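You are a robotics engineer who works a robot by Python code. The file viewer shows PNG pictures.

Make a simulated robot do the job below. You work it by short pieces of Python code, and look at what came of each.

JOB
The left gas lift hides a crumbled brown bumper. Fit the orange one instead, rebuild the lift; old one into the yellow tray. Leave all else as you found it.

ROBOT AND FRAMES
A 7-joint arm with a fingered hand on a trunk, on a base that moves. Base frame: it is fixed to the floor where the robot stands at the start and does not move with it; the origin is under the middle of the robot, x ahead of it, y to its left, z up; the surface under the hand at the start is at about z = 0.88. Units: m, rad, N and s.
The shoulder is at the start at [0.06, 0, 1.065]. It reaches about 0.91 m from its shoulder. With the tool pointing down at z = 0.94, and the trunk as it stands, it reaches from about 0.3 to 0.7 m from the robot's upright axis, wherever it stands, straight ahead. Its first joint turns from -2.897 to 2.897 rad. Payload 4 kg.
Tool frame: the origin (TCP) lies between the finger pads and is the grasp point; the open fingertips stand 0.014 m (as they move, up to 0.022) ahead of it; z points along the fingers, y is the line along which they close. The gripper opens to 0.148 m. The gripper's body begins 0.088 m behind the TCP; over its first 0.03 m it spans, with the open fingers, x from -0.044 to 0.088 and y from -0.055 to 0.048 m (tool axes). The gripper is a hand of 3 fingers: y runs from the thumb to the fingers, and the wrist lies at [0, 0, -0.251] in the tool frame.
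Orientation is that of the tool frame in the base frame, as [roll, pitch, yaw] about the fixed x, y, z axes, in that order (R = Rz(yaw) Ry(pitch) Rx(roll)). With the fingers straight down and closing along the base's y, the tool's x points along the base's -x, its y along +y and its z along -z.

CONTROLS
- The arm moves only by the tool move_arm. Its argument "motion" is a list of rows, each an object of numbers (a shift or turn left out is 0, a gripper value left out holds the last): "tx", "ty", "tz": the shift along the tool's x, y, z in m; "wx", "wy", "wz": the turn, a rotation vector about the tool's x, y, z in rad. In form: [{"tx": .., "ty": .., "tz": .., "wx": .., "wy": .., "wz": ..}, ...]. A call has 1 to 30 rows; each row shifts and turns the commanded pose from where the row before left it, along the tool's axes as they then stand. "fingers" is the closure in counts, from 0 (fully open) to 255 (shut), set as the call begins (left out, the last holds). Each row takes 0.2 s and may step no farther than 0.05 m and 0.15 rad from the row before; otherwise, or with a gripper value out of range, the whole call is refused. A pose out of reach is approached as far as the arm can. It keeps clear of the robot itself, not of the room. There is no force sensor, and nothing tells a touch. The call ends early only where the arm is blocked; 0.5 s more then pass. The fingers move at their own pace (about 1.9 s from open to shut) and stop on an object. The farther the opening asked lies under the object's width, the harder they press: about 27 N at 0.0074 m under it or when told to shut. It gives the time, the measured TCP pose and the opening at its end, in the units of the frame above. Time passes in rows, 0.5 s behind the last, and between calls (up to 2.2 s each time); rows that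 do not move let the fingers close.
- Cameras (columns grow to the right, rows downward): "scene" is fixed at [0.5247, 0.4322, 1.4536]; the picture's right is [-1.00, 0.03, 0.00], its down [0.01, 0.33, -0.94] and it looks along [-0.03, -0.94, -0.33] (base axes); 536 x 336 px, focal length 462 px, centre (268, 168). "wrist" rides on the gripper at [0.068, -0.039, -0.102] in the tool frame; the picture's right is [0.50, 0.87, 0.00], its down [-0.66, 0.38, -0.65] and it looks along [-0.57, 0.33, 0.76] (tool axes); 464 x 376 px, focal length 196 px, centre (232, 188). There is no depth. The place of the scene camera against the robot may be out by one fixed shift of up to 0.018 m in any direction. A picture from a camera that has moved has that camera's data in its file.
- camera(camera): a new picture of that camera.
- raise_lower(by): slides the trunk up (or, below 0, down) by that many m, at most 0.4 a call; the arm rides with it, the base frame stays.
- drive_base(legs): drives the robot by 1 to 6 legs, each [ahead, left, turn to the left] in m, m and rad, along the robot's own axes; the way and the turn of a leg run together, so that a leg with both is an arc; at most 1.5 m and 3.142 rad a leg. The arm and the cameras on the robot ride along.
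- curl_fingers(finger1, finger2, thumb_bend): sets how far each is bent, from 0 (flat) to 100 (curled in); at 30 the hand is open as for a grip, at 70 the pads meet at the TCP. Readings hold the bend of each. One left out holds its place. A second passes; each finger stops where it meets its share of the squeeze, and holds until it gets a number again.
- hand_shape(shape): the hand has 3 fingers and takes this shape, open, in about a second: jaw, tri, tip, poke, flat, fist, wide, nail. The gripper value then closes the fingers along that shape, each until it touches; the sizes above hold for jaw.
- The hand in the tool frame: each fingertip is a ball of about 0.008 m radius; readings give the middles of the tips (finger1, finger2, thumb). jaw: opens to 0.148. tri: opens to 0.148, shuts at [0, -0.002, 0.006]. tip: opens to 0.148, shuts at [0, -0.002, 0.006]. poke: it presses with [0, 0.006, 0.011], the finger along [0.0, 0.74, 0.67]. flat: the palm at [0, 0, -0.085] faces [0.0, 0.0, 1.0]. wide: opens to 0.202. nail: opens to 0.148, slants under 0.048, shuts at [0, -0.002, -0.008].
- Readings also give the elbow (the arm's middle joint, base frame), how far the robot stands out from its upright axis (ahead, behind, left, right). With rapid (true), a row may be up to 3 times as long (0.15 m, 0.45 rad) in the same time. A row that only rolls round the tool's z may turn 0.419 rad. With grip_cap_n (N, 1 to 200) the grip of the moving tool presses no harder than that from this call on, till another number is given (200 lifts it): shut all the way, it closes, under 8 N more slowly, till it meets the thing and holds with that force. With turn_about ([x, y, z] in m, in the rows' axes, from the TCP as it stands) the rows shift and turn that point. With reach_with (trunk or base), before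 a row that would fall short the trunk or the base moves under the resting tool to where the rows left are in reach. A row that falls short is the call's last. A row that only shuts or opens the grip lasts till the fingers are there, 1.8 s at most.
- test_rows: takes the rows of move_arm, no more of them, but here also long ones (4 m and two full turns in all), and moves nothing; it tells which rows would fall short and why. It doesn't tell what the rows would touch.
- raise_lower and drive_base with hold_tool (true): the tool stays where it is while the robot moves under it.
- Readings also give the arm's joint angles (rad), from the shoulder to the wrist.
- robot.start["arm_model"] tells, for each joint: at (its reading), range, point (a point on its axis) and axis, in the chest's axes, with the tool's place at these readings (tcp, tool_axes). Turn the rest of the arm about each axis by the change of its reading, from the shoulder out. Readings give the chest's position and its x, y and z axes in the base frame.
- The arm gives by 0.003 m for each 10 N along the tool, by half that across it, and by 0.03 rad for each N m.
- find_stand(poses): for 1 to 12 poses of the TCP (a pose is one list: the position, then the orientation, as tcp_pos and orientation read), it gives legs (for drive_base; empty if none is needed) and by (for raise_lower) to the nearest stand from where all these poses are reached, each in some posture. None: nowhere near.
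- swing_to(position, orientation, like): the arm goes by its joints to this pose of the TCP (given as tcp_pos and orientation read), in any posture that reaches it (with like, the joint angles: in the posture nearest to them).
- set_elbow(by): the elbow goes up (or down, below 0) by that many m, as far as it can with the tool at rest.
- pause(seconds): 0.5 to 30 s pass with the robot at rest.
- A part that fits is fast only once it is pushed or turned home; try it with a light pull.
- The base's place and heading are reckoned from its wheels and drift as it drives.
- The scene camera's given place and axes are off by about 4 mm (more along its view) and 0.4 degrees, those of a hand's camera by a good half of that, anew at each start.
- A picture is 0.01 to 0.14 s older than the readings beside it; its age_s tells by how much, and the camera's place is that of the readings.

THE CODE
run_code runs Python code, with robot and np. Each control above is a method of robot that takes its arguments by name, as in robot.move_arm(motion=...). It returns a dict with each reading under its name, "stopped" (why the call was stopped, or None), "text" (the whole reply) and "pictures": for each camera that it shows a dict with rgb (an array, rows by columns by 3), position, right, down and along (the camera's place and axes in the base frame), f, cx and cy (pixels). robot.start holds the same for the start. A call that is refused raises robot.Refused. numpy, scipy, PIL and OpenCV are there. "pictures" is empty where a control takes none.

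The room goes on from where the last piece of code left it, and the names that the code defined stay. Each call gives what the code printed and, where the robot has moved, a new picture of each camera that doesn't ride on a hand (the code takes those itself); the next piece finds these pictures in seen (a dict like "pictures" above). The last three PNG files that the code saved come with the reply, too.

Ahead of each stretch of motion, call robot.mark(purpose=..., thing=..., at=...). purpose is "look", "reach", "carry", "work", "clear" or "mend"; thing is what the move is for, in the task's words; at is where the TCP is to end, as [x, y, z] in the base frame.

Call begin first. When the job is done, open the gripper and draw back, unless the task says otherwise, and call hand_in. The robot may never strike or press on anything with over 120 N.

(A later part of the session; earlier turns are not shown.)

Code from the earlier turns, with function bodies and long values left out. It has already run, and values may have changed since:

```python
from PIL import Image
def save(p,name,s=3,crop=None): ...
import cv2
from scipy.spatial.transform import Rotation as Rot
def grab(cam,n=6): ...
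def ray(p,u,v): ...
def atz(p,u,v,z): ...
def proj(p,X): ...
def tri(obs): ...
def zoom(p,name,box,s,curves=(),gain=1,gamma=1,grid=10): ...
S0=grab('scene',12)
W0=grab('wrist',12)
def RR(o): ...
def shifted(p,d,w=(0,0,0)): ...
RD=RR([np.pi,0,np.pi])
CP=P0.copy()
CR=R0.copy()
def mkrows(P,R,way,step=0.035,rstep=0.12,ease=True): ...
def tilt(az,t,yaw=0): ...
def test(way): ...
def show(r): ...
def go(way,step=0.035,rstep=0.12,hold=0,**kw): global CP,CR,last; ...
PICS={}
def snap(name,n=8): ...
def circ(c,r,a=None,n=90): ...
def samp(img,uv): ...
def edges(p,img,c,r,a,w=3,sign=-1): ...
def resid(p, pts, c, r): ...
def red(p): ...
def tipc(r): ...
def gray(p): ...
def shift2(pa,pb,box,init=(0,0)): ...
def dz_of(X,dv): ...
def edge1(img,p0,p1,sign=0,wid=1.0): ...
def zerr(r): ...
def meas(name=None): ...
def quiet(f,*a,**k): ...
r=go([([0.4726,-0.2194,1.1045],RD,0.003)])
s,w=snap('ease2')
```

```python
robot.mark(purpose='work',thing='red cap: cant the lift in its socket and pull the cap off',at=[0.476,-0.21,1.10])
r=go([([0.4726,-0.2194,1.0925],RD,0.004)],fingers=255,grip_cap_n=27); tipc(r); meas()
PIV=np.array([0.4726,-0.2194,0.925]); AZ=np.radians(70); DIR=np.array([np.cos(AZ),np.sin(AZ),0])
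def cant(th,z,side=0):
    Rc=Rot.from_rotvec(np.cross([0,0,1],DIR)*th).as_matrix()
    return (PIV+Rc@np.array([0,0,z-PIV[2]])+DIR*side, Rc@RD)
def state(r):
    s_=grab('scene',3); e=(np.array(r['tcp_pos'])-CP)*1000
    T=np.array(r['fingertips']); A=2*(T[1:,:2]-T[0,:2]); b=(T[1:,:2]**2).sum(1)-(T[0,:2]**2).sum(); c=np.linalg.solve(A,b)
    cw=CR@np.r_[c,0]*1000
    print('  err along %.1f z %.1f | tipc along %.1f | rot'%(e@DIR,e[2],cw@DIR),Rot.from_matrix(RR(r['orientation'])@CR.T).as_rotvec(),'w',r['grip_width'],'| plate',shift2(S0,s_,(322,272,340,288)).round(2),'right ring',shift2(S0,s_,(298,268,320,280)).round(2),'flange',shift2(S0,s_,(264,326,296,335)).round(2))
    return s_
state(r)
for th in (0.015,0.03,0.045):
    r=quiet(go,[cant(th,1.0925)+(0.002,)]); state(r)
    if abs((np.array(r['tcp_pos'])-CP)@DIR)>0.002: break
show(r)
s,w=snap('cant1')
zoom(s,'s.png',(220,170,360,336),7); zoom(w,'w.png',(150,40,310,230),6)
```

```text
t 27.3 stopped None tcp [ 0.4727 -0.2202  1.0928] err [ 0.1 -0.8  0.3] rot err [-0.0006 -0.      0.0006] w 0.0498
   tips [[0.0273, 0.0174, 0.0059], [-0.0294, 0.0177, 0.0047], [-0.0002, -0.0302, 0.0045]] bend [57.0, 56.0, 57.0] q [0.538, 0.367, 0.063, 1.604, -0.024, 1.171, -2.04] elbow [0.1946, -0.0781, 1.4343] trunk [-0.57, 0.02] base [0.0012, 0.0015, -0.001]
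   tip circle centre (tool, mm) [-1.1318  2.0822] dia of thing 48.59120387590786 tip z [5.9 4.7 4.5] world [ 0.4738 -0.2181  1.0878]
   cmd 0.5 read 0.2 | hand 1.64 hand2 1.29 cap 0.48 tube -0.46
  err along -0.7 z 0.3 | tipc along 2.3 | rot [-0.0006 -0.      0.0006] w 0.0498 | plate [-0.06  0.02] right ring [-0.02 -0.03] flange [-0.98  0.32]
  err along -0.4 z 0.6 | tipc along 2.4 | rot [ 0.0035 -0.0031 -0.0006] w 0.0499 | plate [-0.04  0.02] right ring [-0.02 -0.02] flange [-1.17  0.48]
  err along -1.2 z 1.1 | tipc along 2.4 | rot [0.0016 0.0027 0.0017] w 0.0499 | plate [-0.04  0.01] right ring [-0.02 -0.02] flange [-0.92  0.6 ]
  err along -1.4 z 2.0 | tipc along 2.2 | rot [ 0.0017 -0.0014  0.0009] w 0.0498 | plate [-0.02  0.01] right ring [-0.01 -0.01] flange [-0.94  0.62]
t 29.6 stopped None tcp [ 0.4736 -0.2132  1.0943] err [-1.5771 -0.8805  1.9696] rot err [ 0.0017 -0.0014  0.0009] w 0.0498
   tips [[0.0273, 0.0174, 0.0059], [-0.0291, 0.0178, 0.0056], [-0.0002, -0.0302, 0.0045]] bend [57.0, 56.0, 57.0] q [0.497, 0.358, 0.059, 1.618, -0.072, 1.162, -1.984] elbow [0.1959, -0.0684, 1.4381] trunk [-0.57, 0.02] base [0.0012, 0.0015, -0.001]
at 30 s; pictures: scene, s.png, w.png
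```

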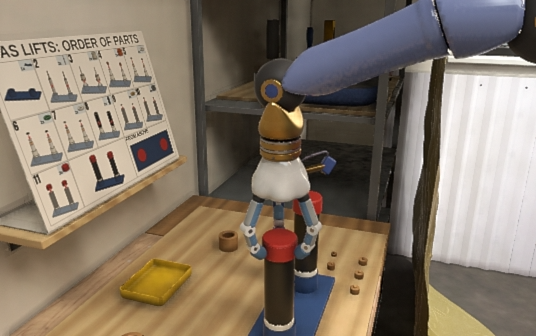

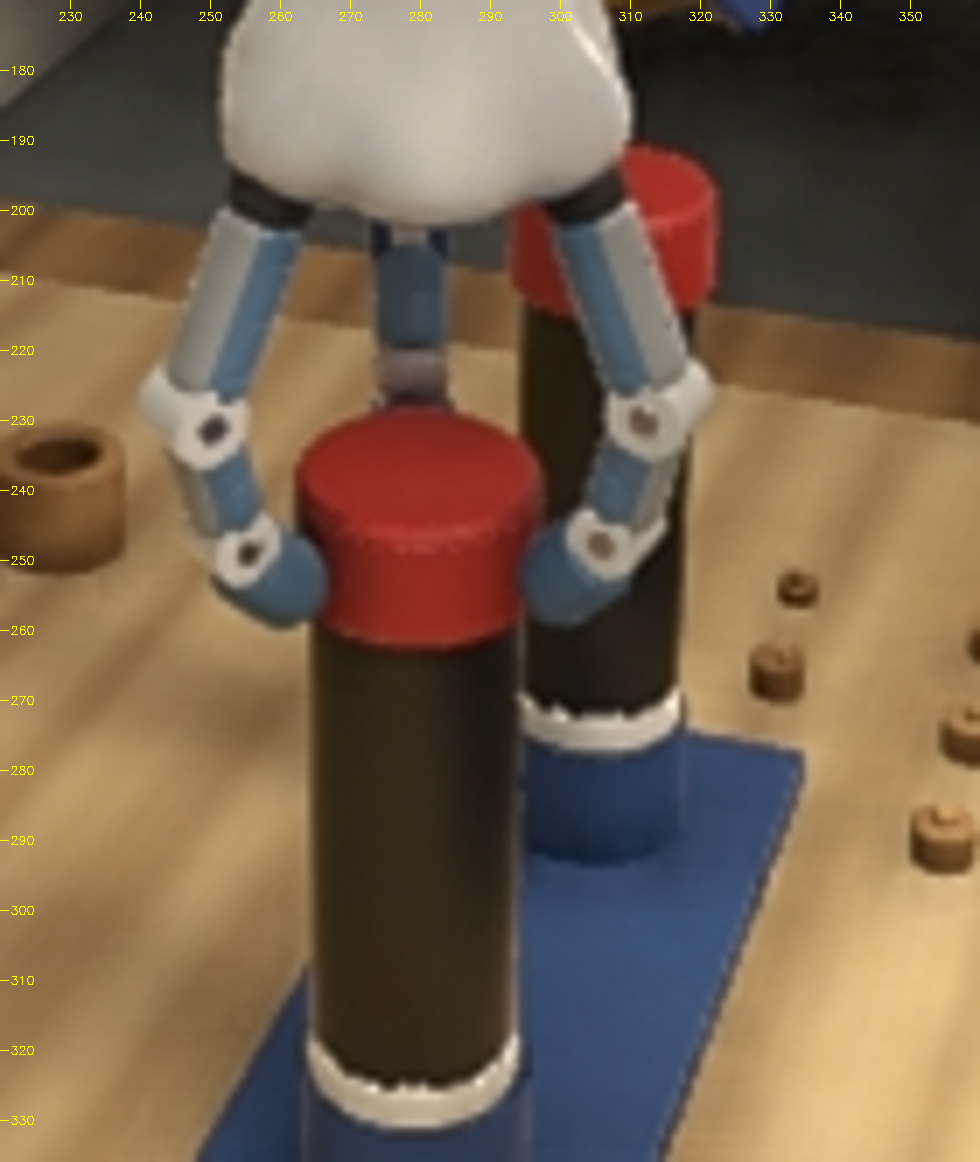

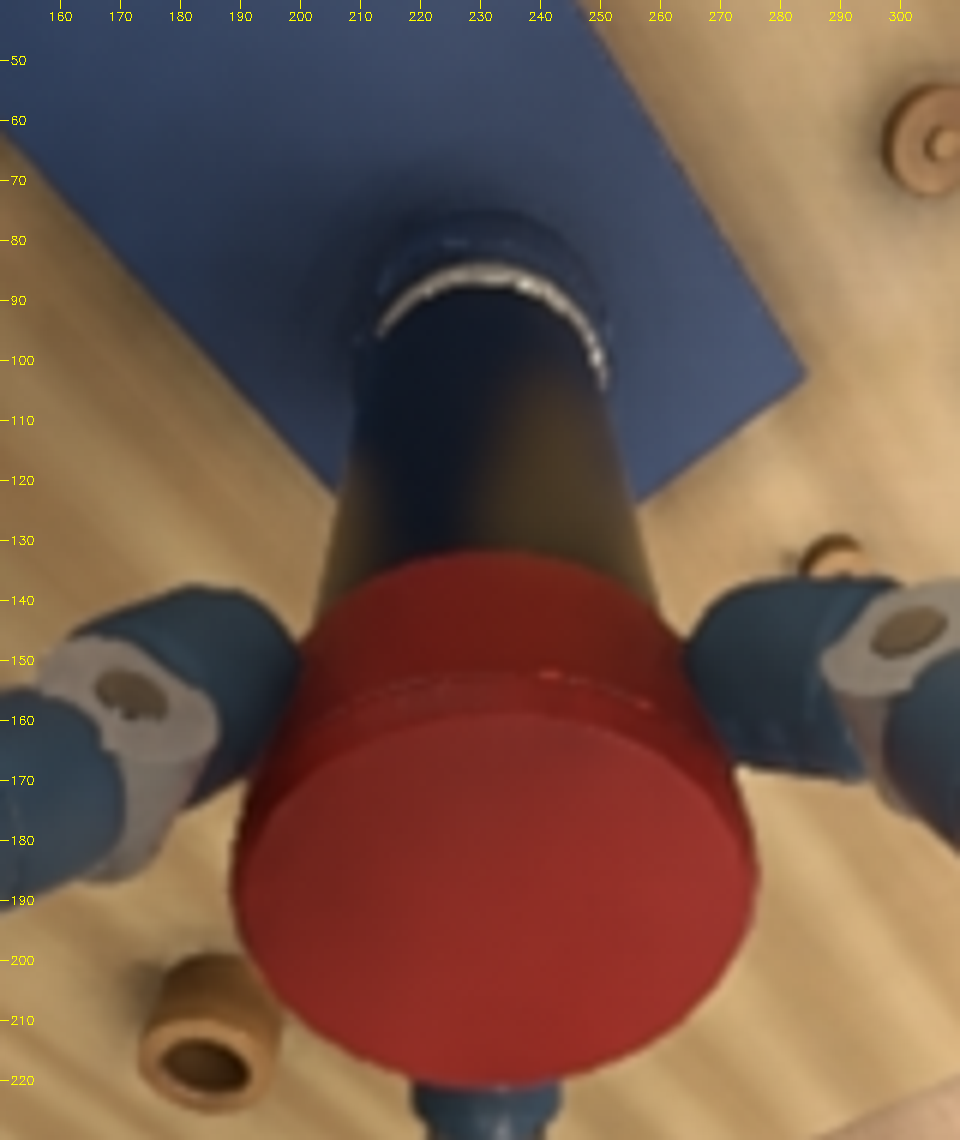

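```python
for th in (0.06,0.075,0.09):
    r=quiet(go,[cant(th,1.0955)+(0.002,)]); print(th); state(r)
    if abs((np.array(r['tcp_pos'])-CP)@DIR)>0.0022: break
show(r)
s,w=snap('cant2')
zoom(s,'s.png',(220,170,360,336),7); zoom(w,'w.png',(150,40,310,230),6)
```

```text
0.06
  err along -0.5 z 2.3 | tipc along 0.7 | rot [ 0.0068 -0.0055  0.0021] w 0.0481 | plate [-0.01  0.  ] right ring [ 0.   -0.02] flange [-0.75  0.71]
0.075
  err along -1.6 z 3.2 | tipc along 0.7 | rot [-0.0001 -0.0016 -0.0027] w 0.0479 | plate [0.09 0.03] right ring [ 0.   -0.02] flange [-0.6   0.72]
0.09
  err along -1.7 z 3.7 | tipc along 0.7 | rot [ 0.001  -0.0037 -0.0013] w 0.0475 | plate [0.09 0.03] right ring [ 0.01 -0.03] flange [-0.64  0.72]
t 32.2 stopped None tcp [ 0.4763 -0.2063  1.0985] err [-1.5412 -1.3001  3.6901] rot err [ 0.001  -0.0037 -0.0013] w 0.0475
   tips [[0.026, 0.0142, 0.0051], [-0.026, 0.0158, 0.0043], [-0.0003, -0.0292, 0.0051]] bend [59.0, 58.0, 58.0] q [0.456, 0.351, 0.056, 1.618, -0.119, 1.169, -1.927] elbow [0.1943, -0.0642, 1.4393] trunk [-0.57, 0.02] base [0.0012, 0.0015, -0.001]
at 32 s; pictures: scene, s.png, w.png
```

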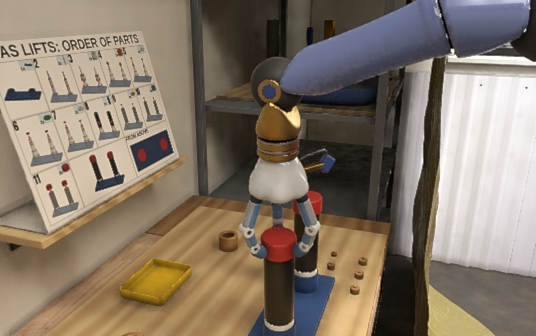

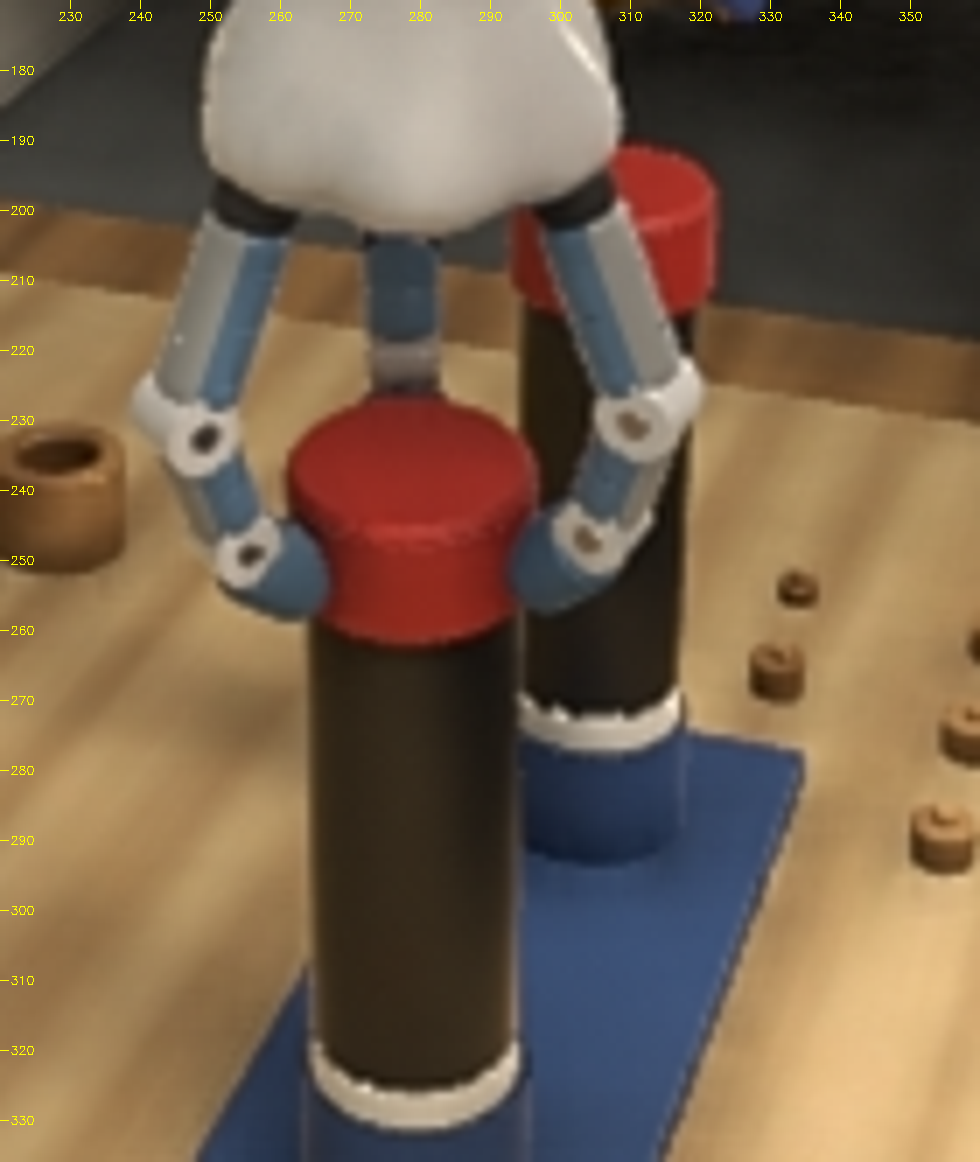

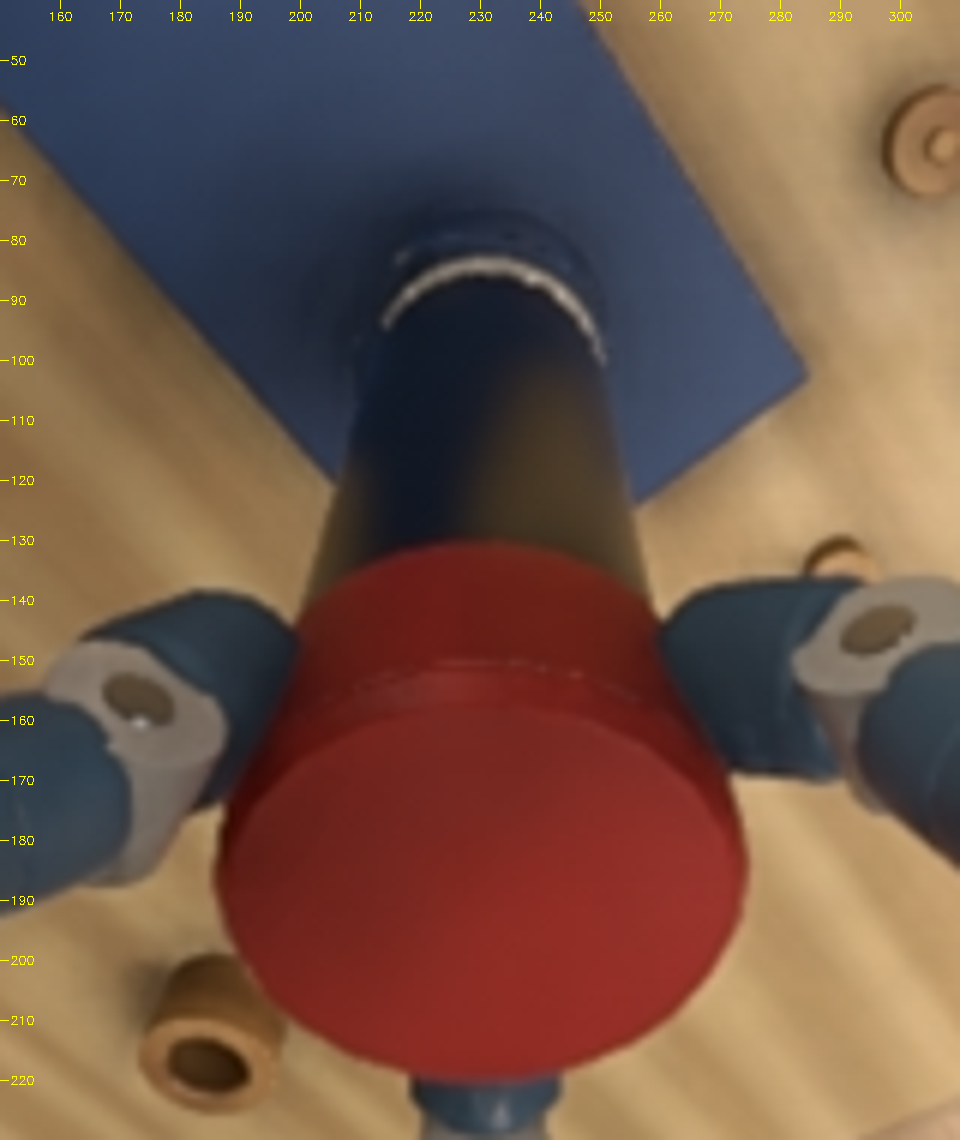

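```python
def cap_tube(s_):
    a=edge1(red(s_),(279,240),(279,268),-1,3)[1]
    g=gray(s_); t=np.arange(305,333,0.05); pr=samp(g,np.stack([279+0*t,t],1)); b=t[np.argmax(pr>110)]
    print('  cap low edge v %.2f  tube low edge v %.2f  diff %.2f'%(a,b,b-a))
for k in ('capgrip','cappull','cant1','cant2'): cap_tube(PICS[k][0])
r=quiet(go,[cant(0.09,1.0995)+(0.002,)],fingers=255,grip_cap_n=14); cap_tube(state(r)); tipc(r)
for z in (1.1025,1.1055):
    r=quiet(go,[cant(0.09,z)+(0.002,)]); print(z); cap_tube(state(r)); tipc(r)
show(r)
s,w=snap('cant3')
zoom(s,'s.png',(220,170,360,336),7); zoom(w,'w.png',(150,40,310,230),6)
```

```text
cap low edge v 260.15  tube low edge v 325.55  diff 65.40
  cap low edge v 252.90  tube low edge v 318.85  diff 65.95
  cap low edge v 262.40  tube low edge v 325.35  diff 62.95
  cap low edge v 262.05  tube low edge v 326.20  diff 64.15
  err along 0.2 z 2.0 | tipc along 0.9 | rot [ 0.003  -0.0057  0.0016] w 0.0471 | plate [-0.01  0.  ] right ring [ 0.02 -0.02] flange [-0.35  0.36]
  cap low edge v 261.25  tube low edge v 325.30  diff 64.05
   tip circle centre (tool, mm) [-0.9247  0.5771] dia of thing 44.98231291114201 tip z [5.8 4.7 5.1] world [ 0.4786 -0.2042  1.0955]
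1.1025
  err along 0.2 z 0.7 | tipc along 1.4 | rot [ 0.003  -0.0057 -0.0004] w 0.0467 | plate [-0.    0.01] right ring [ 0.01 -0.02] flange [-0.24  0.38]
  cap low edge v 260.00  tube low edge v 325.30  diff 65.30
   tip circle centre (tool, mm) [-0.1424  1.4621] dia of thing 44.526051913676234 tip z [4.3 4.3 5. ] world [ 0.4773 -0.2028  1.0979]
1.1055
  err along -0.4 z 2.2 | tipc along 1.4 | rot [ 0.003  -0.0057 -0.0004] w 0.0467 | plate [-0.01  0.01] right ring [-0.01 -0.01] flange [-0.05 -0.33]
  cap low edge v 257.90  tube low edge v 324.55  diff 66.65
   tip circle centre (tool, mm) [-0.1424  1.4621] dia of thing 44.526051913676234 tip z [4.3 4.3 5. ] world [ 0.4774 -0.2032  1.1024]
t 34.5 stopped None tcp [ 0.4774 -0.2043  1.107 ] err [-0.7486 -0.1447  2.2305] rot err [ 0.003  -0.0057 -0.0004] w 0.0467
   tips [[0.0264, 0.016, 0.0043], [-0.0269, 0.0156, 0.0043], [0.0001, -0.0288, 0.005]] bend [58.0, 58.0, 58.0] q [0.456, 0.342, 0.059, 1.599, -0.113, 1.196, -1.929] elbow [0.1914, -0.0638, 1.4401] trunk [-0.57, 0.02] base [0.0012, 0.0015, -0.001]
at 35 s; pictures: scene, s.png, w.png
```

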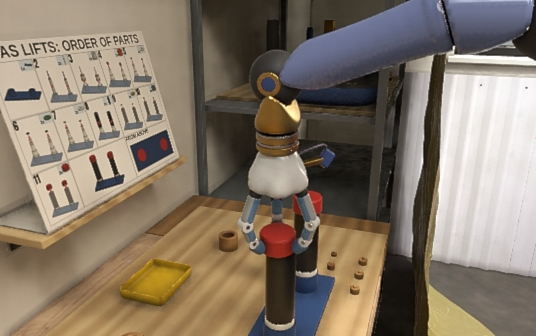

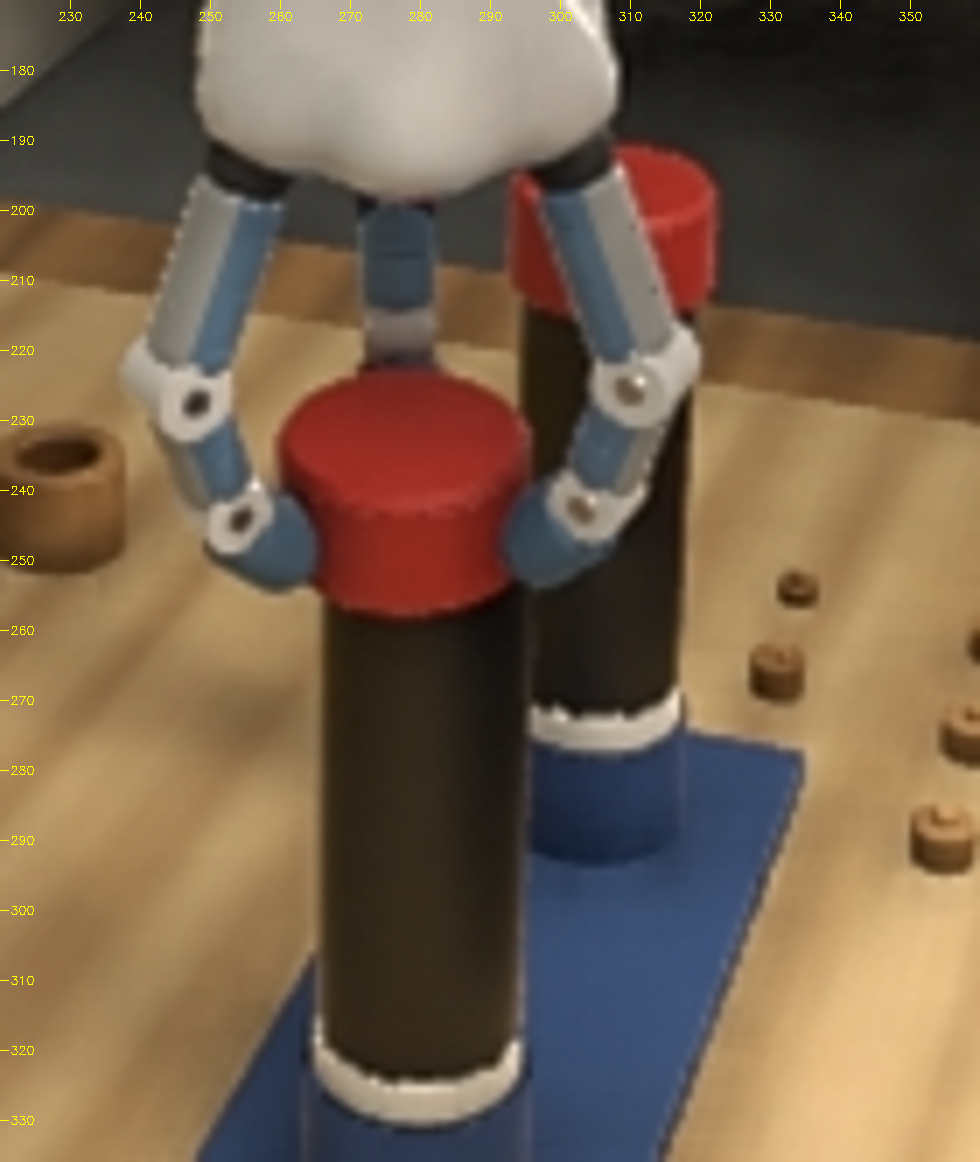

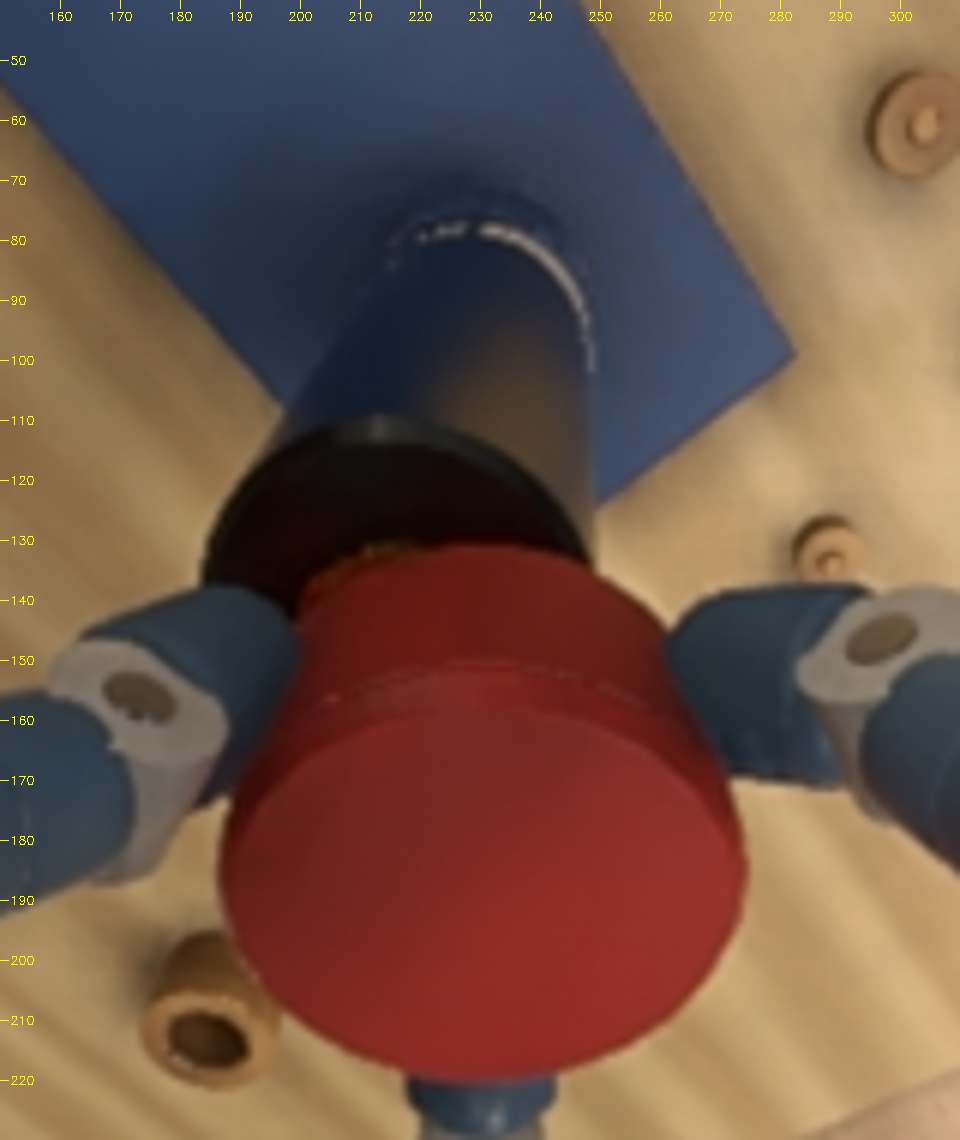

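```python
robot.mark(purpose='carry',thing='red cap, to a free spot on the board',at=[0.60,-0.06,0.92])
p1,R1=cant(0.08,1.125)
r=go([(p1-DIR*0.003,R1,0.007),([0.485,-0.18,1.15],RD,0.015)],grip_cap_n=8); tipc(r)
s,w=snap('capoff',12)
zoom(s,'s.png',(250,200,320,280),14); zoom(w,'w.png',(130,70,230,170),10); save(w,'c.png',3)
```

```text
t 36.1 stopped None tcp [ 0.4829 -0.1795  1.1516] err [-2.1  0.5  1.6] rot err [-0.0016  0.001   0.0006] w 0.0476
   tips [[0.0264, 0.016, 0.0043], [-0.0285, 0.0159, 0.0051], [0.0004, -0.0303, 0.0062]] bend [58.0, 57.0, 58.0] q [0.466, 0.312, 0.084, 1.499, -0.028, 1.332, -1.95] elbow [0.1859, -0.0588, 1.4428] trunk [-0.57, 0.02] base [0.0012, 0.0015, -0.001]
   tip circle centre (tool, mm) [-1.0227  0.9491] dia of thing 46.562990335504885 tip z [4.3 5.1 6.2] world [ 0.4839 -0.1786  1.1464]
at 36 s; pictures: scene, s.png, w.png, c.png
```

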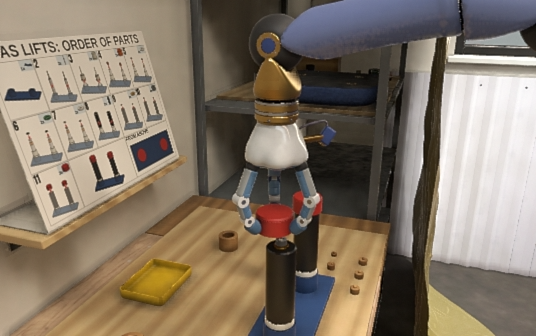

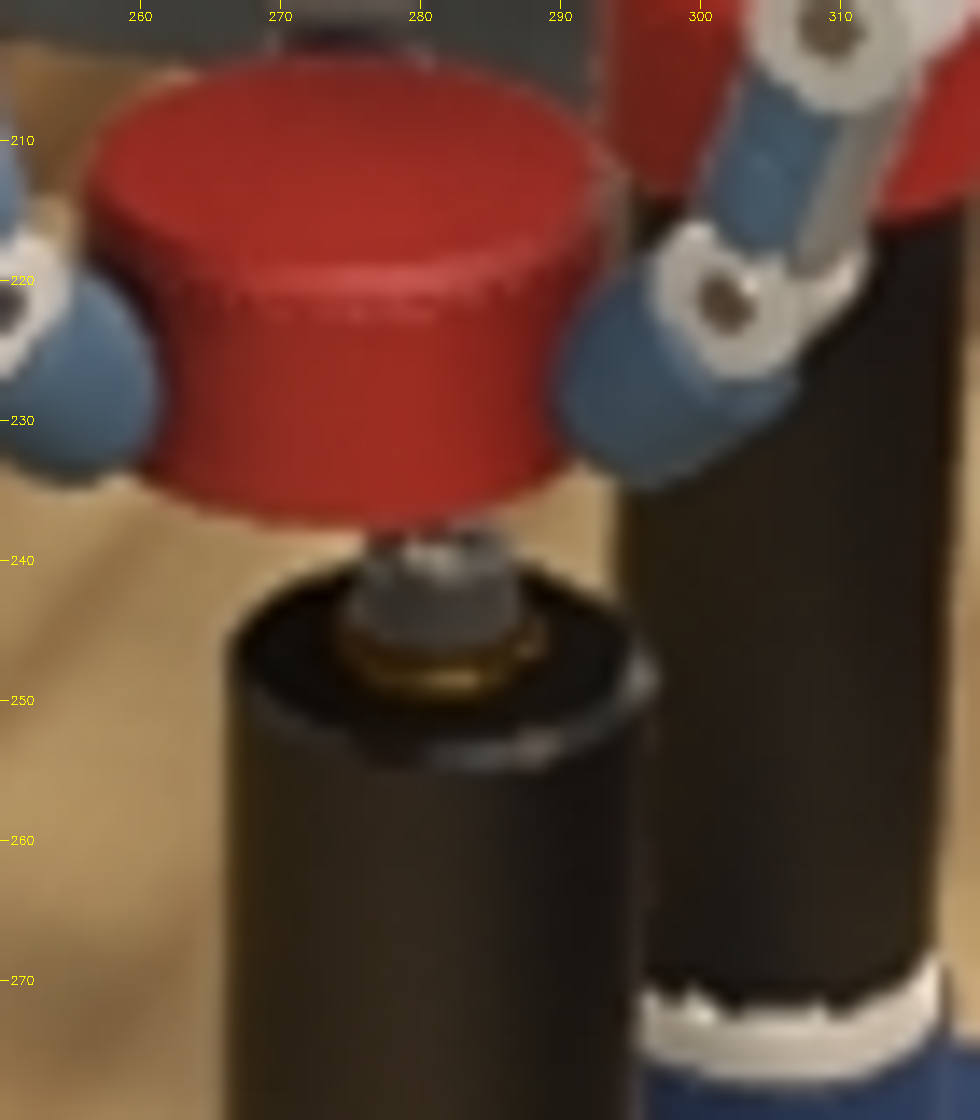

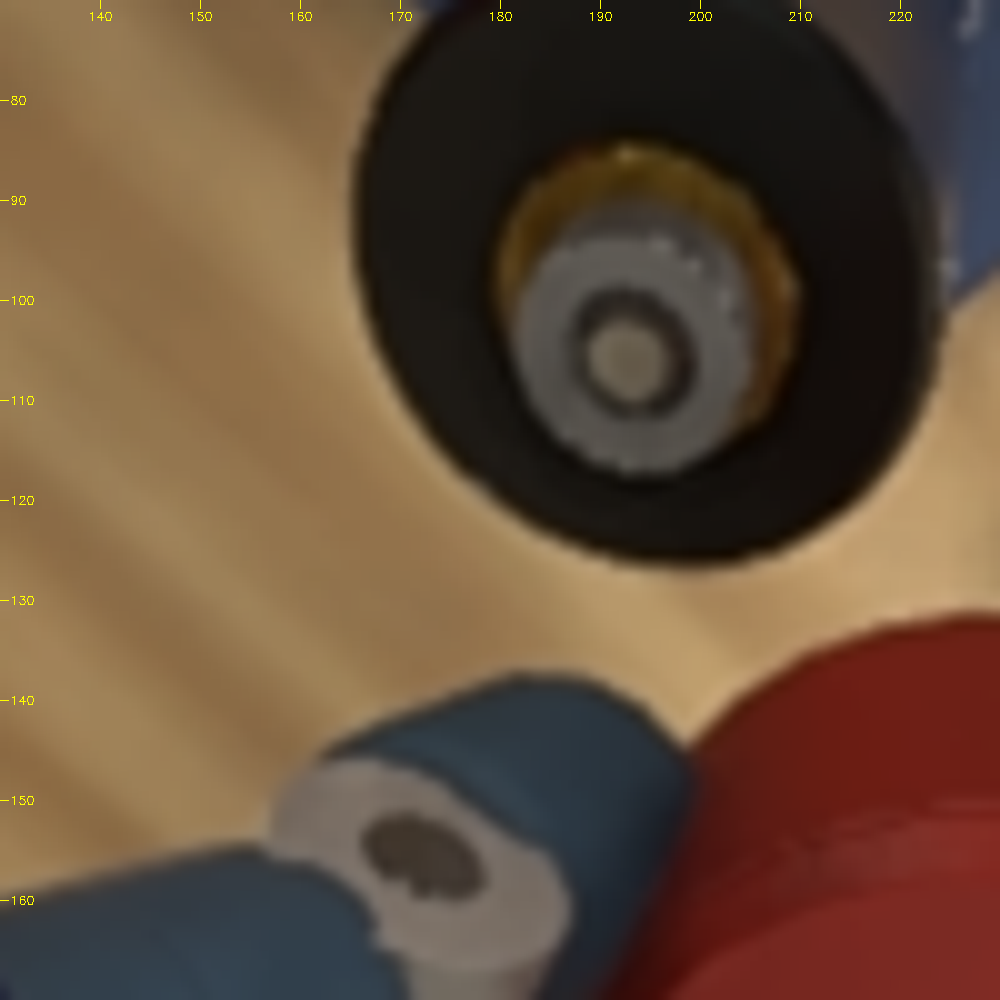

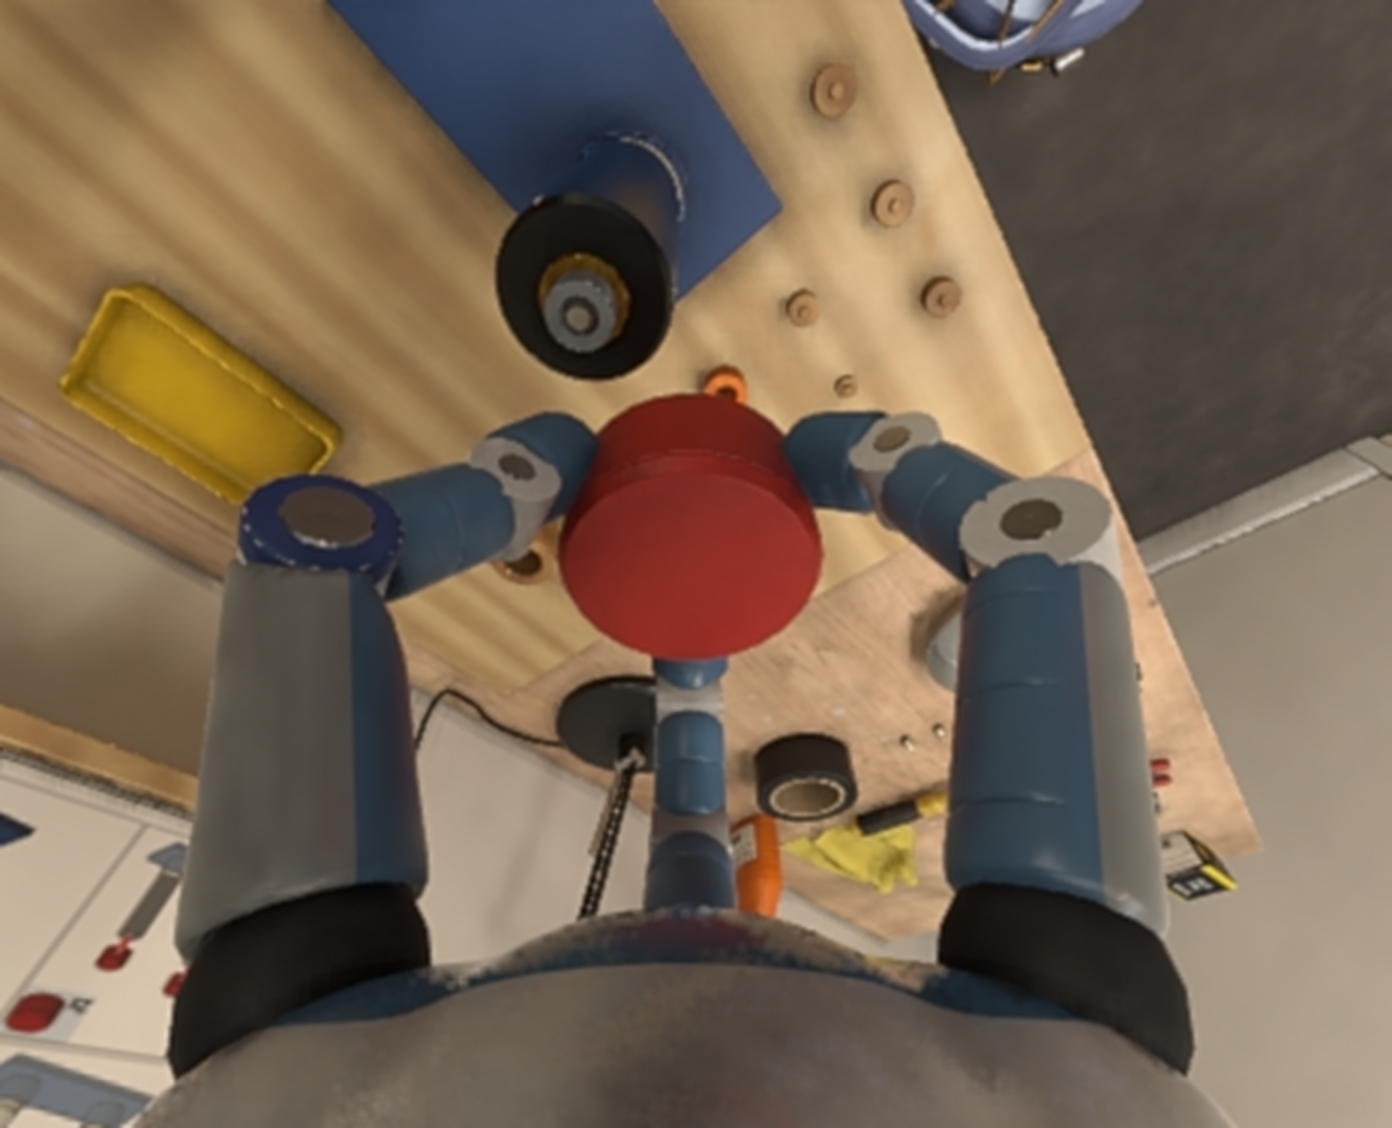

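```python
def Wp(k): return W0 if k=='start' else PICS[k][1]
def top(p,z,x0=0.3,x1=0.85,y0=-0.55,y1=0.2,res=0.001):
    X,Y=np.meshgrid(np.arange(x1,x0,-res),np.arange(y1,y0,-res),indexing='ij')
    P3=np.stack([X,Y,0*X+z],-1); uv=proj(p,P3); ok=((P3-p['position'])@p['along']>0.02)
    a=cv2.remap(p['rgb'].astype(np.float32),(uv[...,0]-.5).astype(np.float32),(uv[...,1]-.5).astype(np.float32),cv2.INTER_CUBIC); a[~ok]=0
    return np.clip(a,0,255).astype(np.uint8)
obs=[(W0,236.9,97.0),(Wp('precap'),277.6,92.4),(Wp('capgrip'),284.0,100.7),(Wp('capoff'),260.5,69.3)]
print(tri(obs))
print('p1 pin',tri([(W0,248.8,68.6),(Wp('precap'),296.6,57.8),(Wp('capgrip'),306.5,62.5),(Wp('capoff'),278.5,30.3)]))
a=top(W0,0.9)
a=cv2.resize(a,None,fx=2,fy=2,interpolation=cv2.INTER_CUBIC)
for x in np.arange(0.3,0.86,0.05):
    v=int((0.85-x)*2000); cv2.line(a,(0,v),(1500,v),(0,255,0),1); cv2.putText(a,'%.2f'%x,(2,v-2),0,0.5,(255,255,255),1)
for y in np.arange(-0.55,0.2,0.05):
    u=int((0.2-y)*2000); cv2.line(a,(u,0),(u,1100),(0,255,0),1); cv2.putText(a,'%.2f'%y,(u+2,14),0,0.5,(255,255,255),1)
Image.fromarray(a).save('c.png')
```

```text
(array([ 0.4452, -0.1481,  0.8925]), [array([-0.1307, -0.325 ]), array([-0.1495,  0.5229]), array([-0.2194,  0.13  ]), array([ 0.4476, -0.2699])])
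p1 pin (array([ 0.3931, -0.155 ,  0.8969]), [array([-0.134 , -0.4887]), array([0.0845, 0.4936]), array([-0.1205,  0.134 ]), array([0.099 , 0.0026])])
at 36 s; pictures: c.png
```

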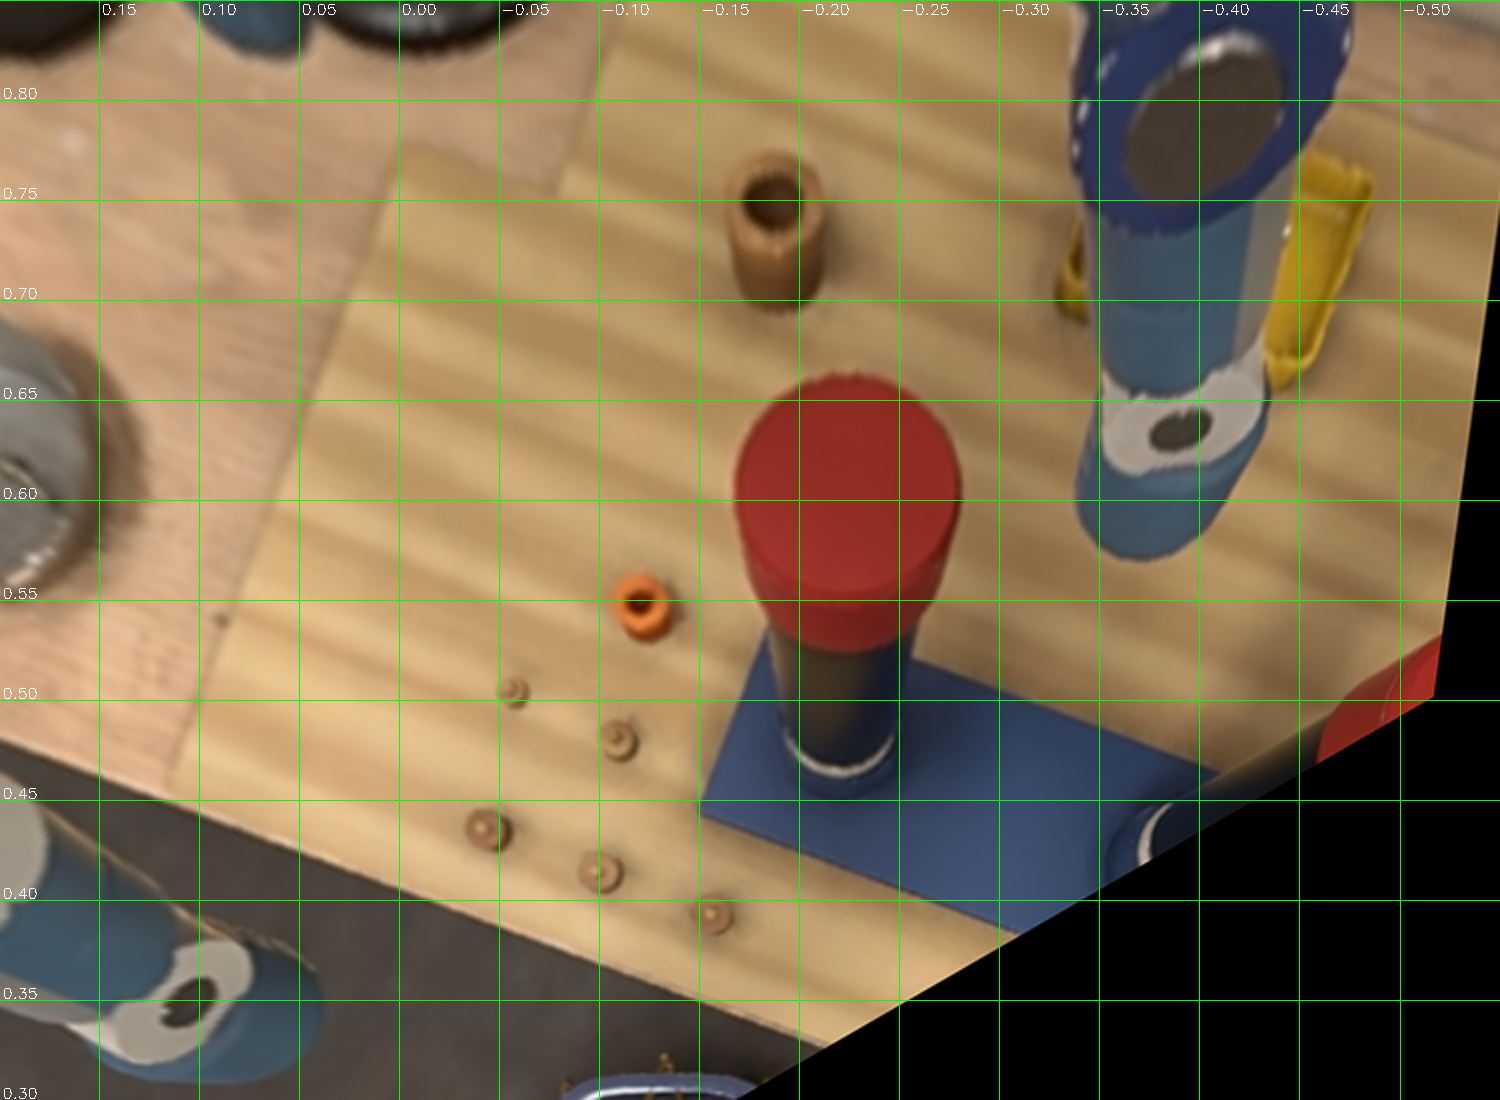

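```python
robot.mark(purpose='carry',thing='red cap, to a free spot on the board',at=[0.54,0.02,0.905])
r=go([([0.50,-0.12,1.12],RD),([0.525,-0.03,1.02],RD)])
s,w1=snap('carry1',12)
r=go([([0.54,0.02,0.945],RD,0.03)]); tipc(r)
s,w=snap('carry2',12)
save(w1,'c.png',3); save(w,'w.png',3)
```

```text
t 37.9 stopped None tcp [ 0.5234 -0.0284  1.0214] err [-1.6  1.6  1.4] rot err [-0.0016  0.001  -0.0016] w 0.0474
   tips [[0.0266, 0.016, 0.0062], [-0.0273, 0.0165, 0.0046], [0.0004, -0.0303, 0.0062]] bend [58.0, 57.0, 58.0] q [0.19, 0.447, 0.166, 1.724, -0.086, 0.979, -1.562] elbow [0.2351, -0.0258, 1.4194] trunk [-0.57, 0.02] base [0.0012, 0.0015, -0.001]
t 39.2 stopped None tcp [0.5386 0.0223 0.9452] err [-1.4  2.3  0.2] rot err [-0.0016  0.003   0.0006] w 0.0474
   tips [[0.0266, 0.016, 0.0062], [-0.0273, 0.0165, 0.0046], [0.0004, -0.0303, 0.0062]] bend [58.0, 57.0, 58.0] q [0.077, 0.602, 0.164, 1.735, -0.127, 0.819, -1.424] elbow [0.2793, -0.0101, 1.3892] trunk [-0.57, 0.02] base [0.0012, 0.0015, -0.001]
   tip circle centre (tool, mm) [-0.4936  0.7686] dia of thing 46.16295998566669 tip z [6.2 4.6 6.2] world [0.5391 0.0231 0.9395]
at 39 s; pictures: scene, c.png, w.png
```

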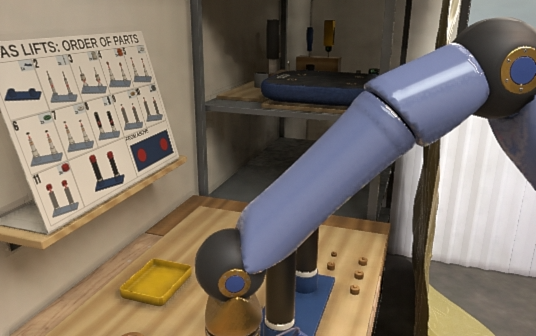

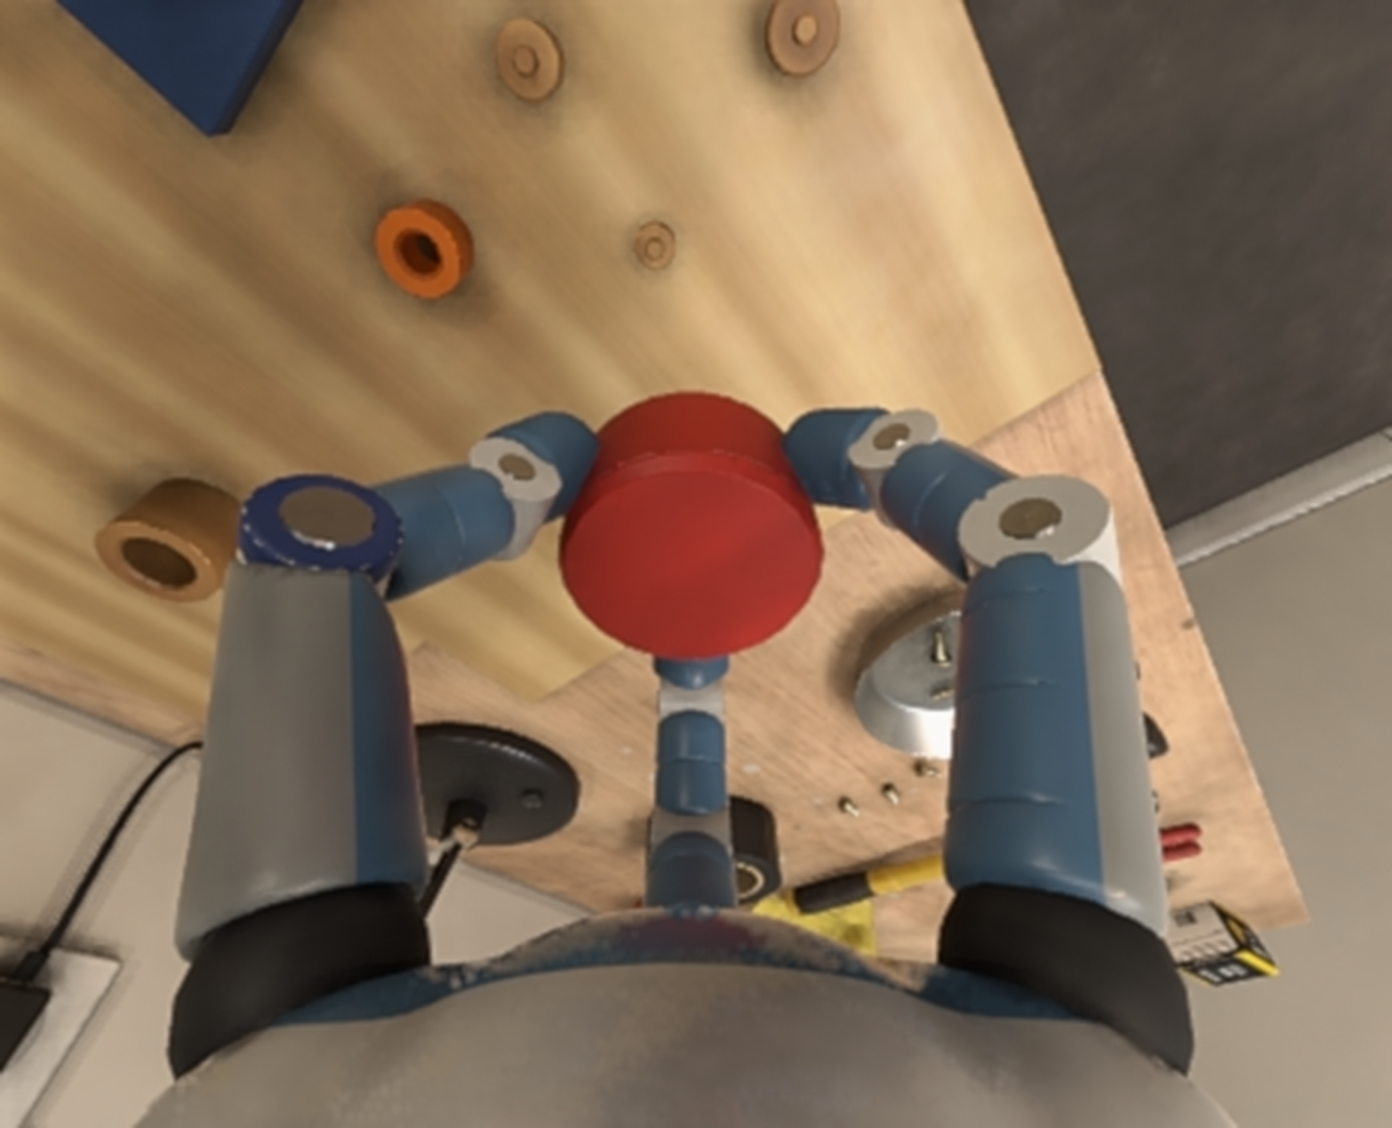

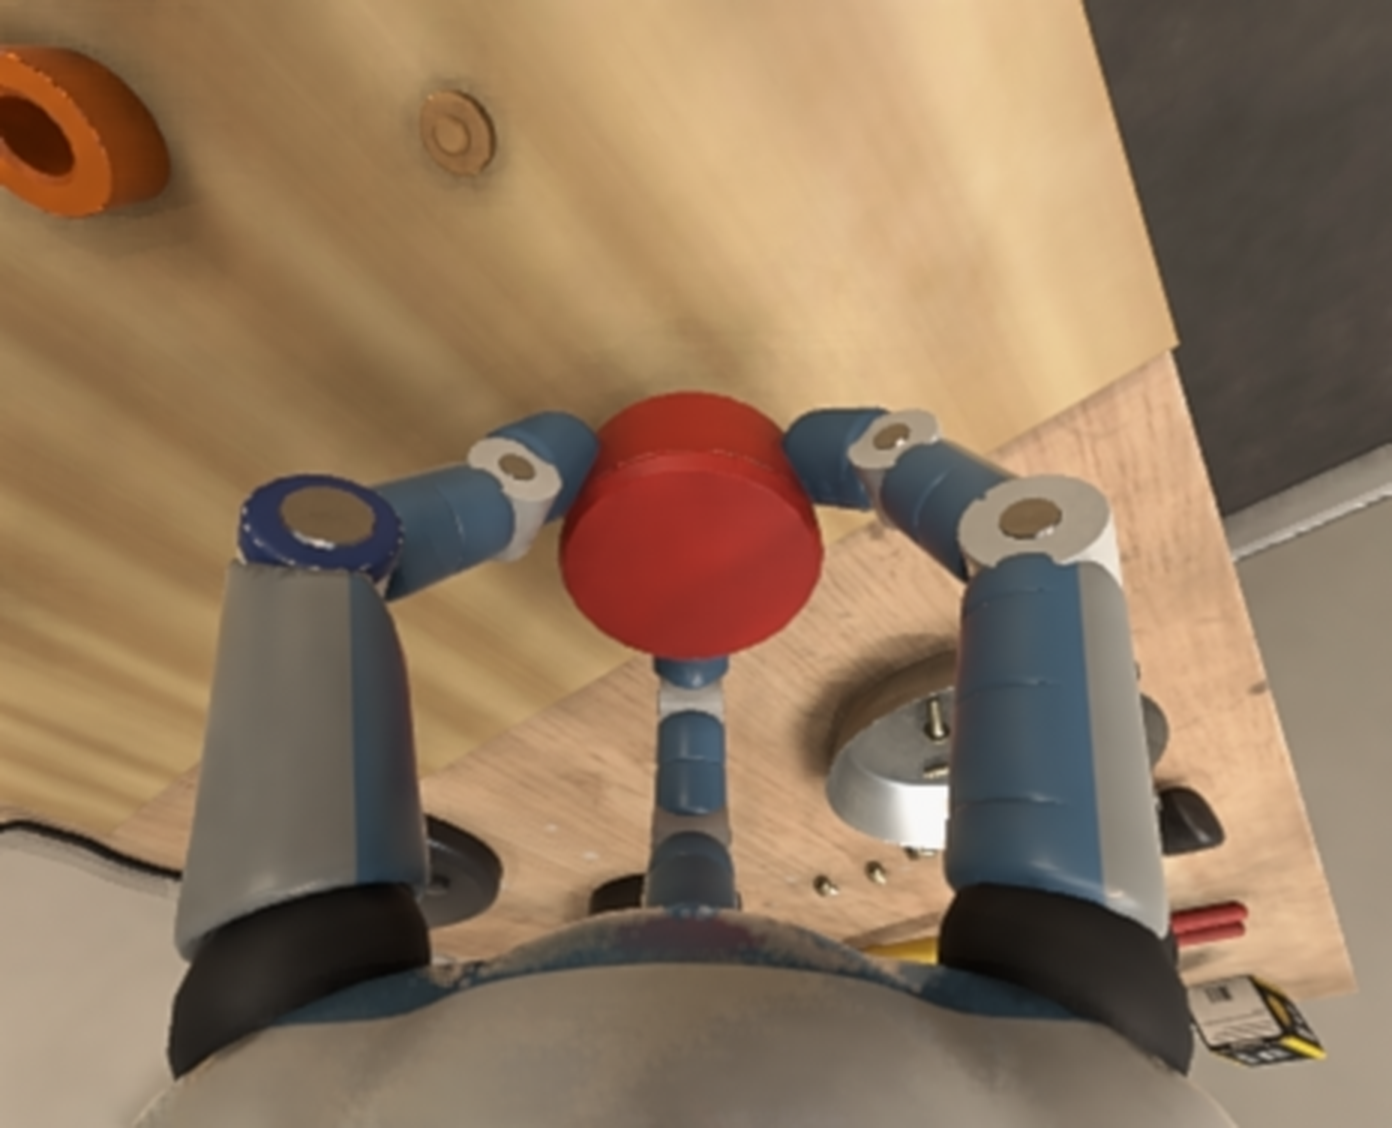

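```python
w1=Wp('carry1'); w2=Wp('carry2')
print('board corner',tri([(w1,367.0,123.8),(w2,392.7,115.0),(W0,330.5,160.7),(Wp('capoff'),364.2,150.0)]))
print('p5 pin',tri([(w1,217.8,82.6),(w2,149.8,45.0),(Wp('capoff'),282.1,128.7),(W0,258.3,144.2)]))
print('orange top',tri([(w1,138.7,84.0),(w2,7.5,44.0),(W0,223.8,146.6)]))
zoom(w1,'c.png',(110,0,300,110),8); zoom(w2,'w.png',(120,15,180,75),16)
```

```text
board corner (array([0.4565, 0.1203, 0.8978]), [array([ 0.8175, -1.0854]), array([-1.185 ,  1.6135]), array([-0.1579,  0.2971]), array([ 0.1225, -0.3354])])
p5 pin (array([ 0.5066, -0.0549,  0.8958]), [array([ 0.1668, -1.2982]), array([-0.1485,  1.866 ]), array([0.0911, 0.3622]), array([-0.0628, -0.2164])])
orange top (array([ 0.5439, -0.1228,  0.91  ]), [array([ 0.4736, -0.9328]), array([-0.3923,  2.2068]), array([-0.0357, -0.1338])])
at 39 s; pictures: c.png, w.png
```

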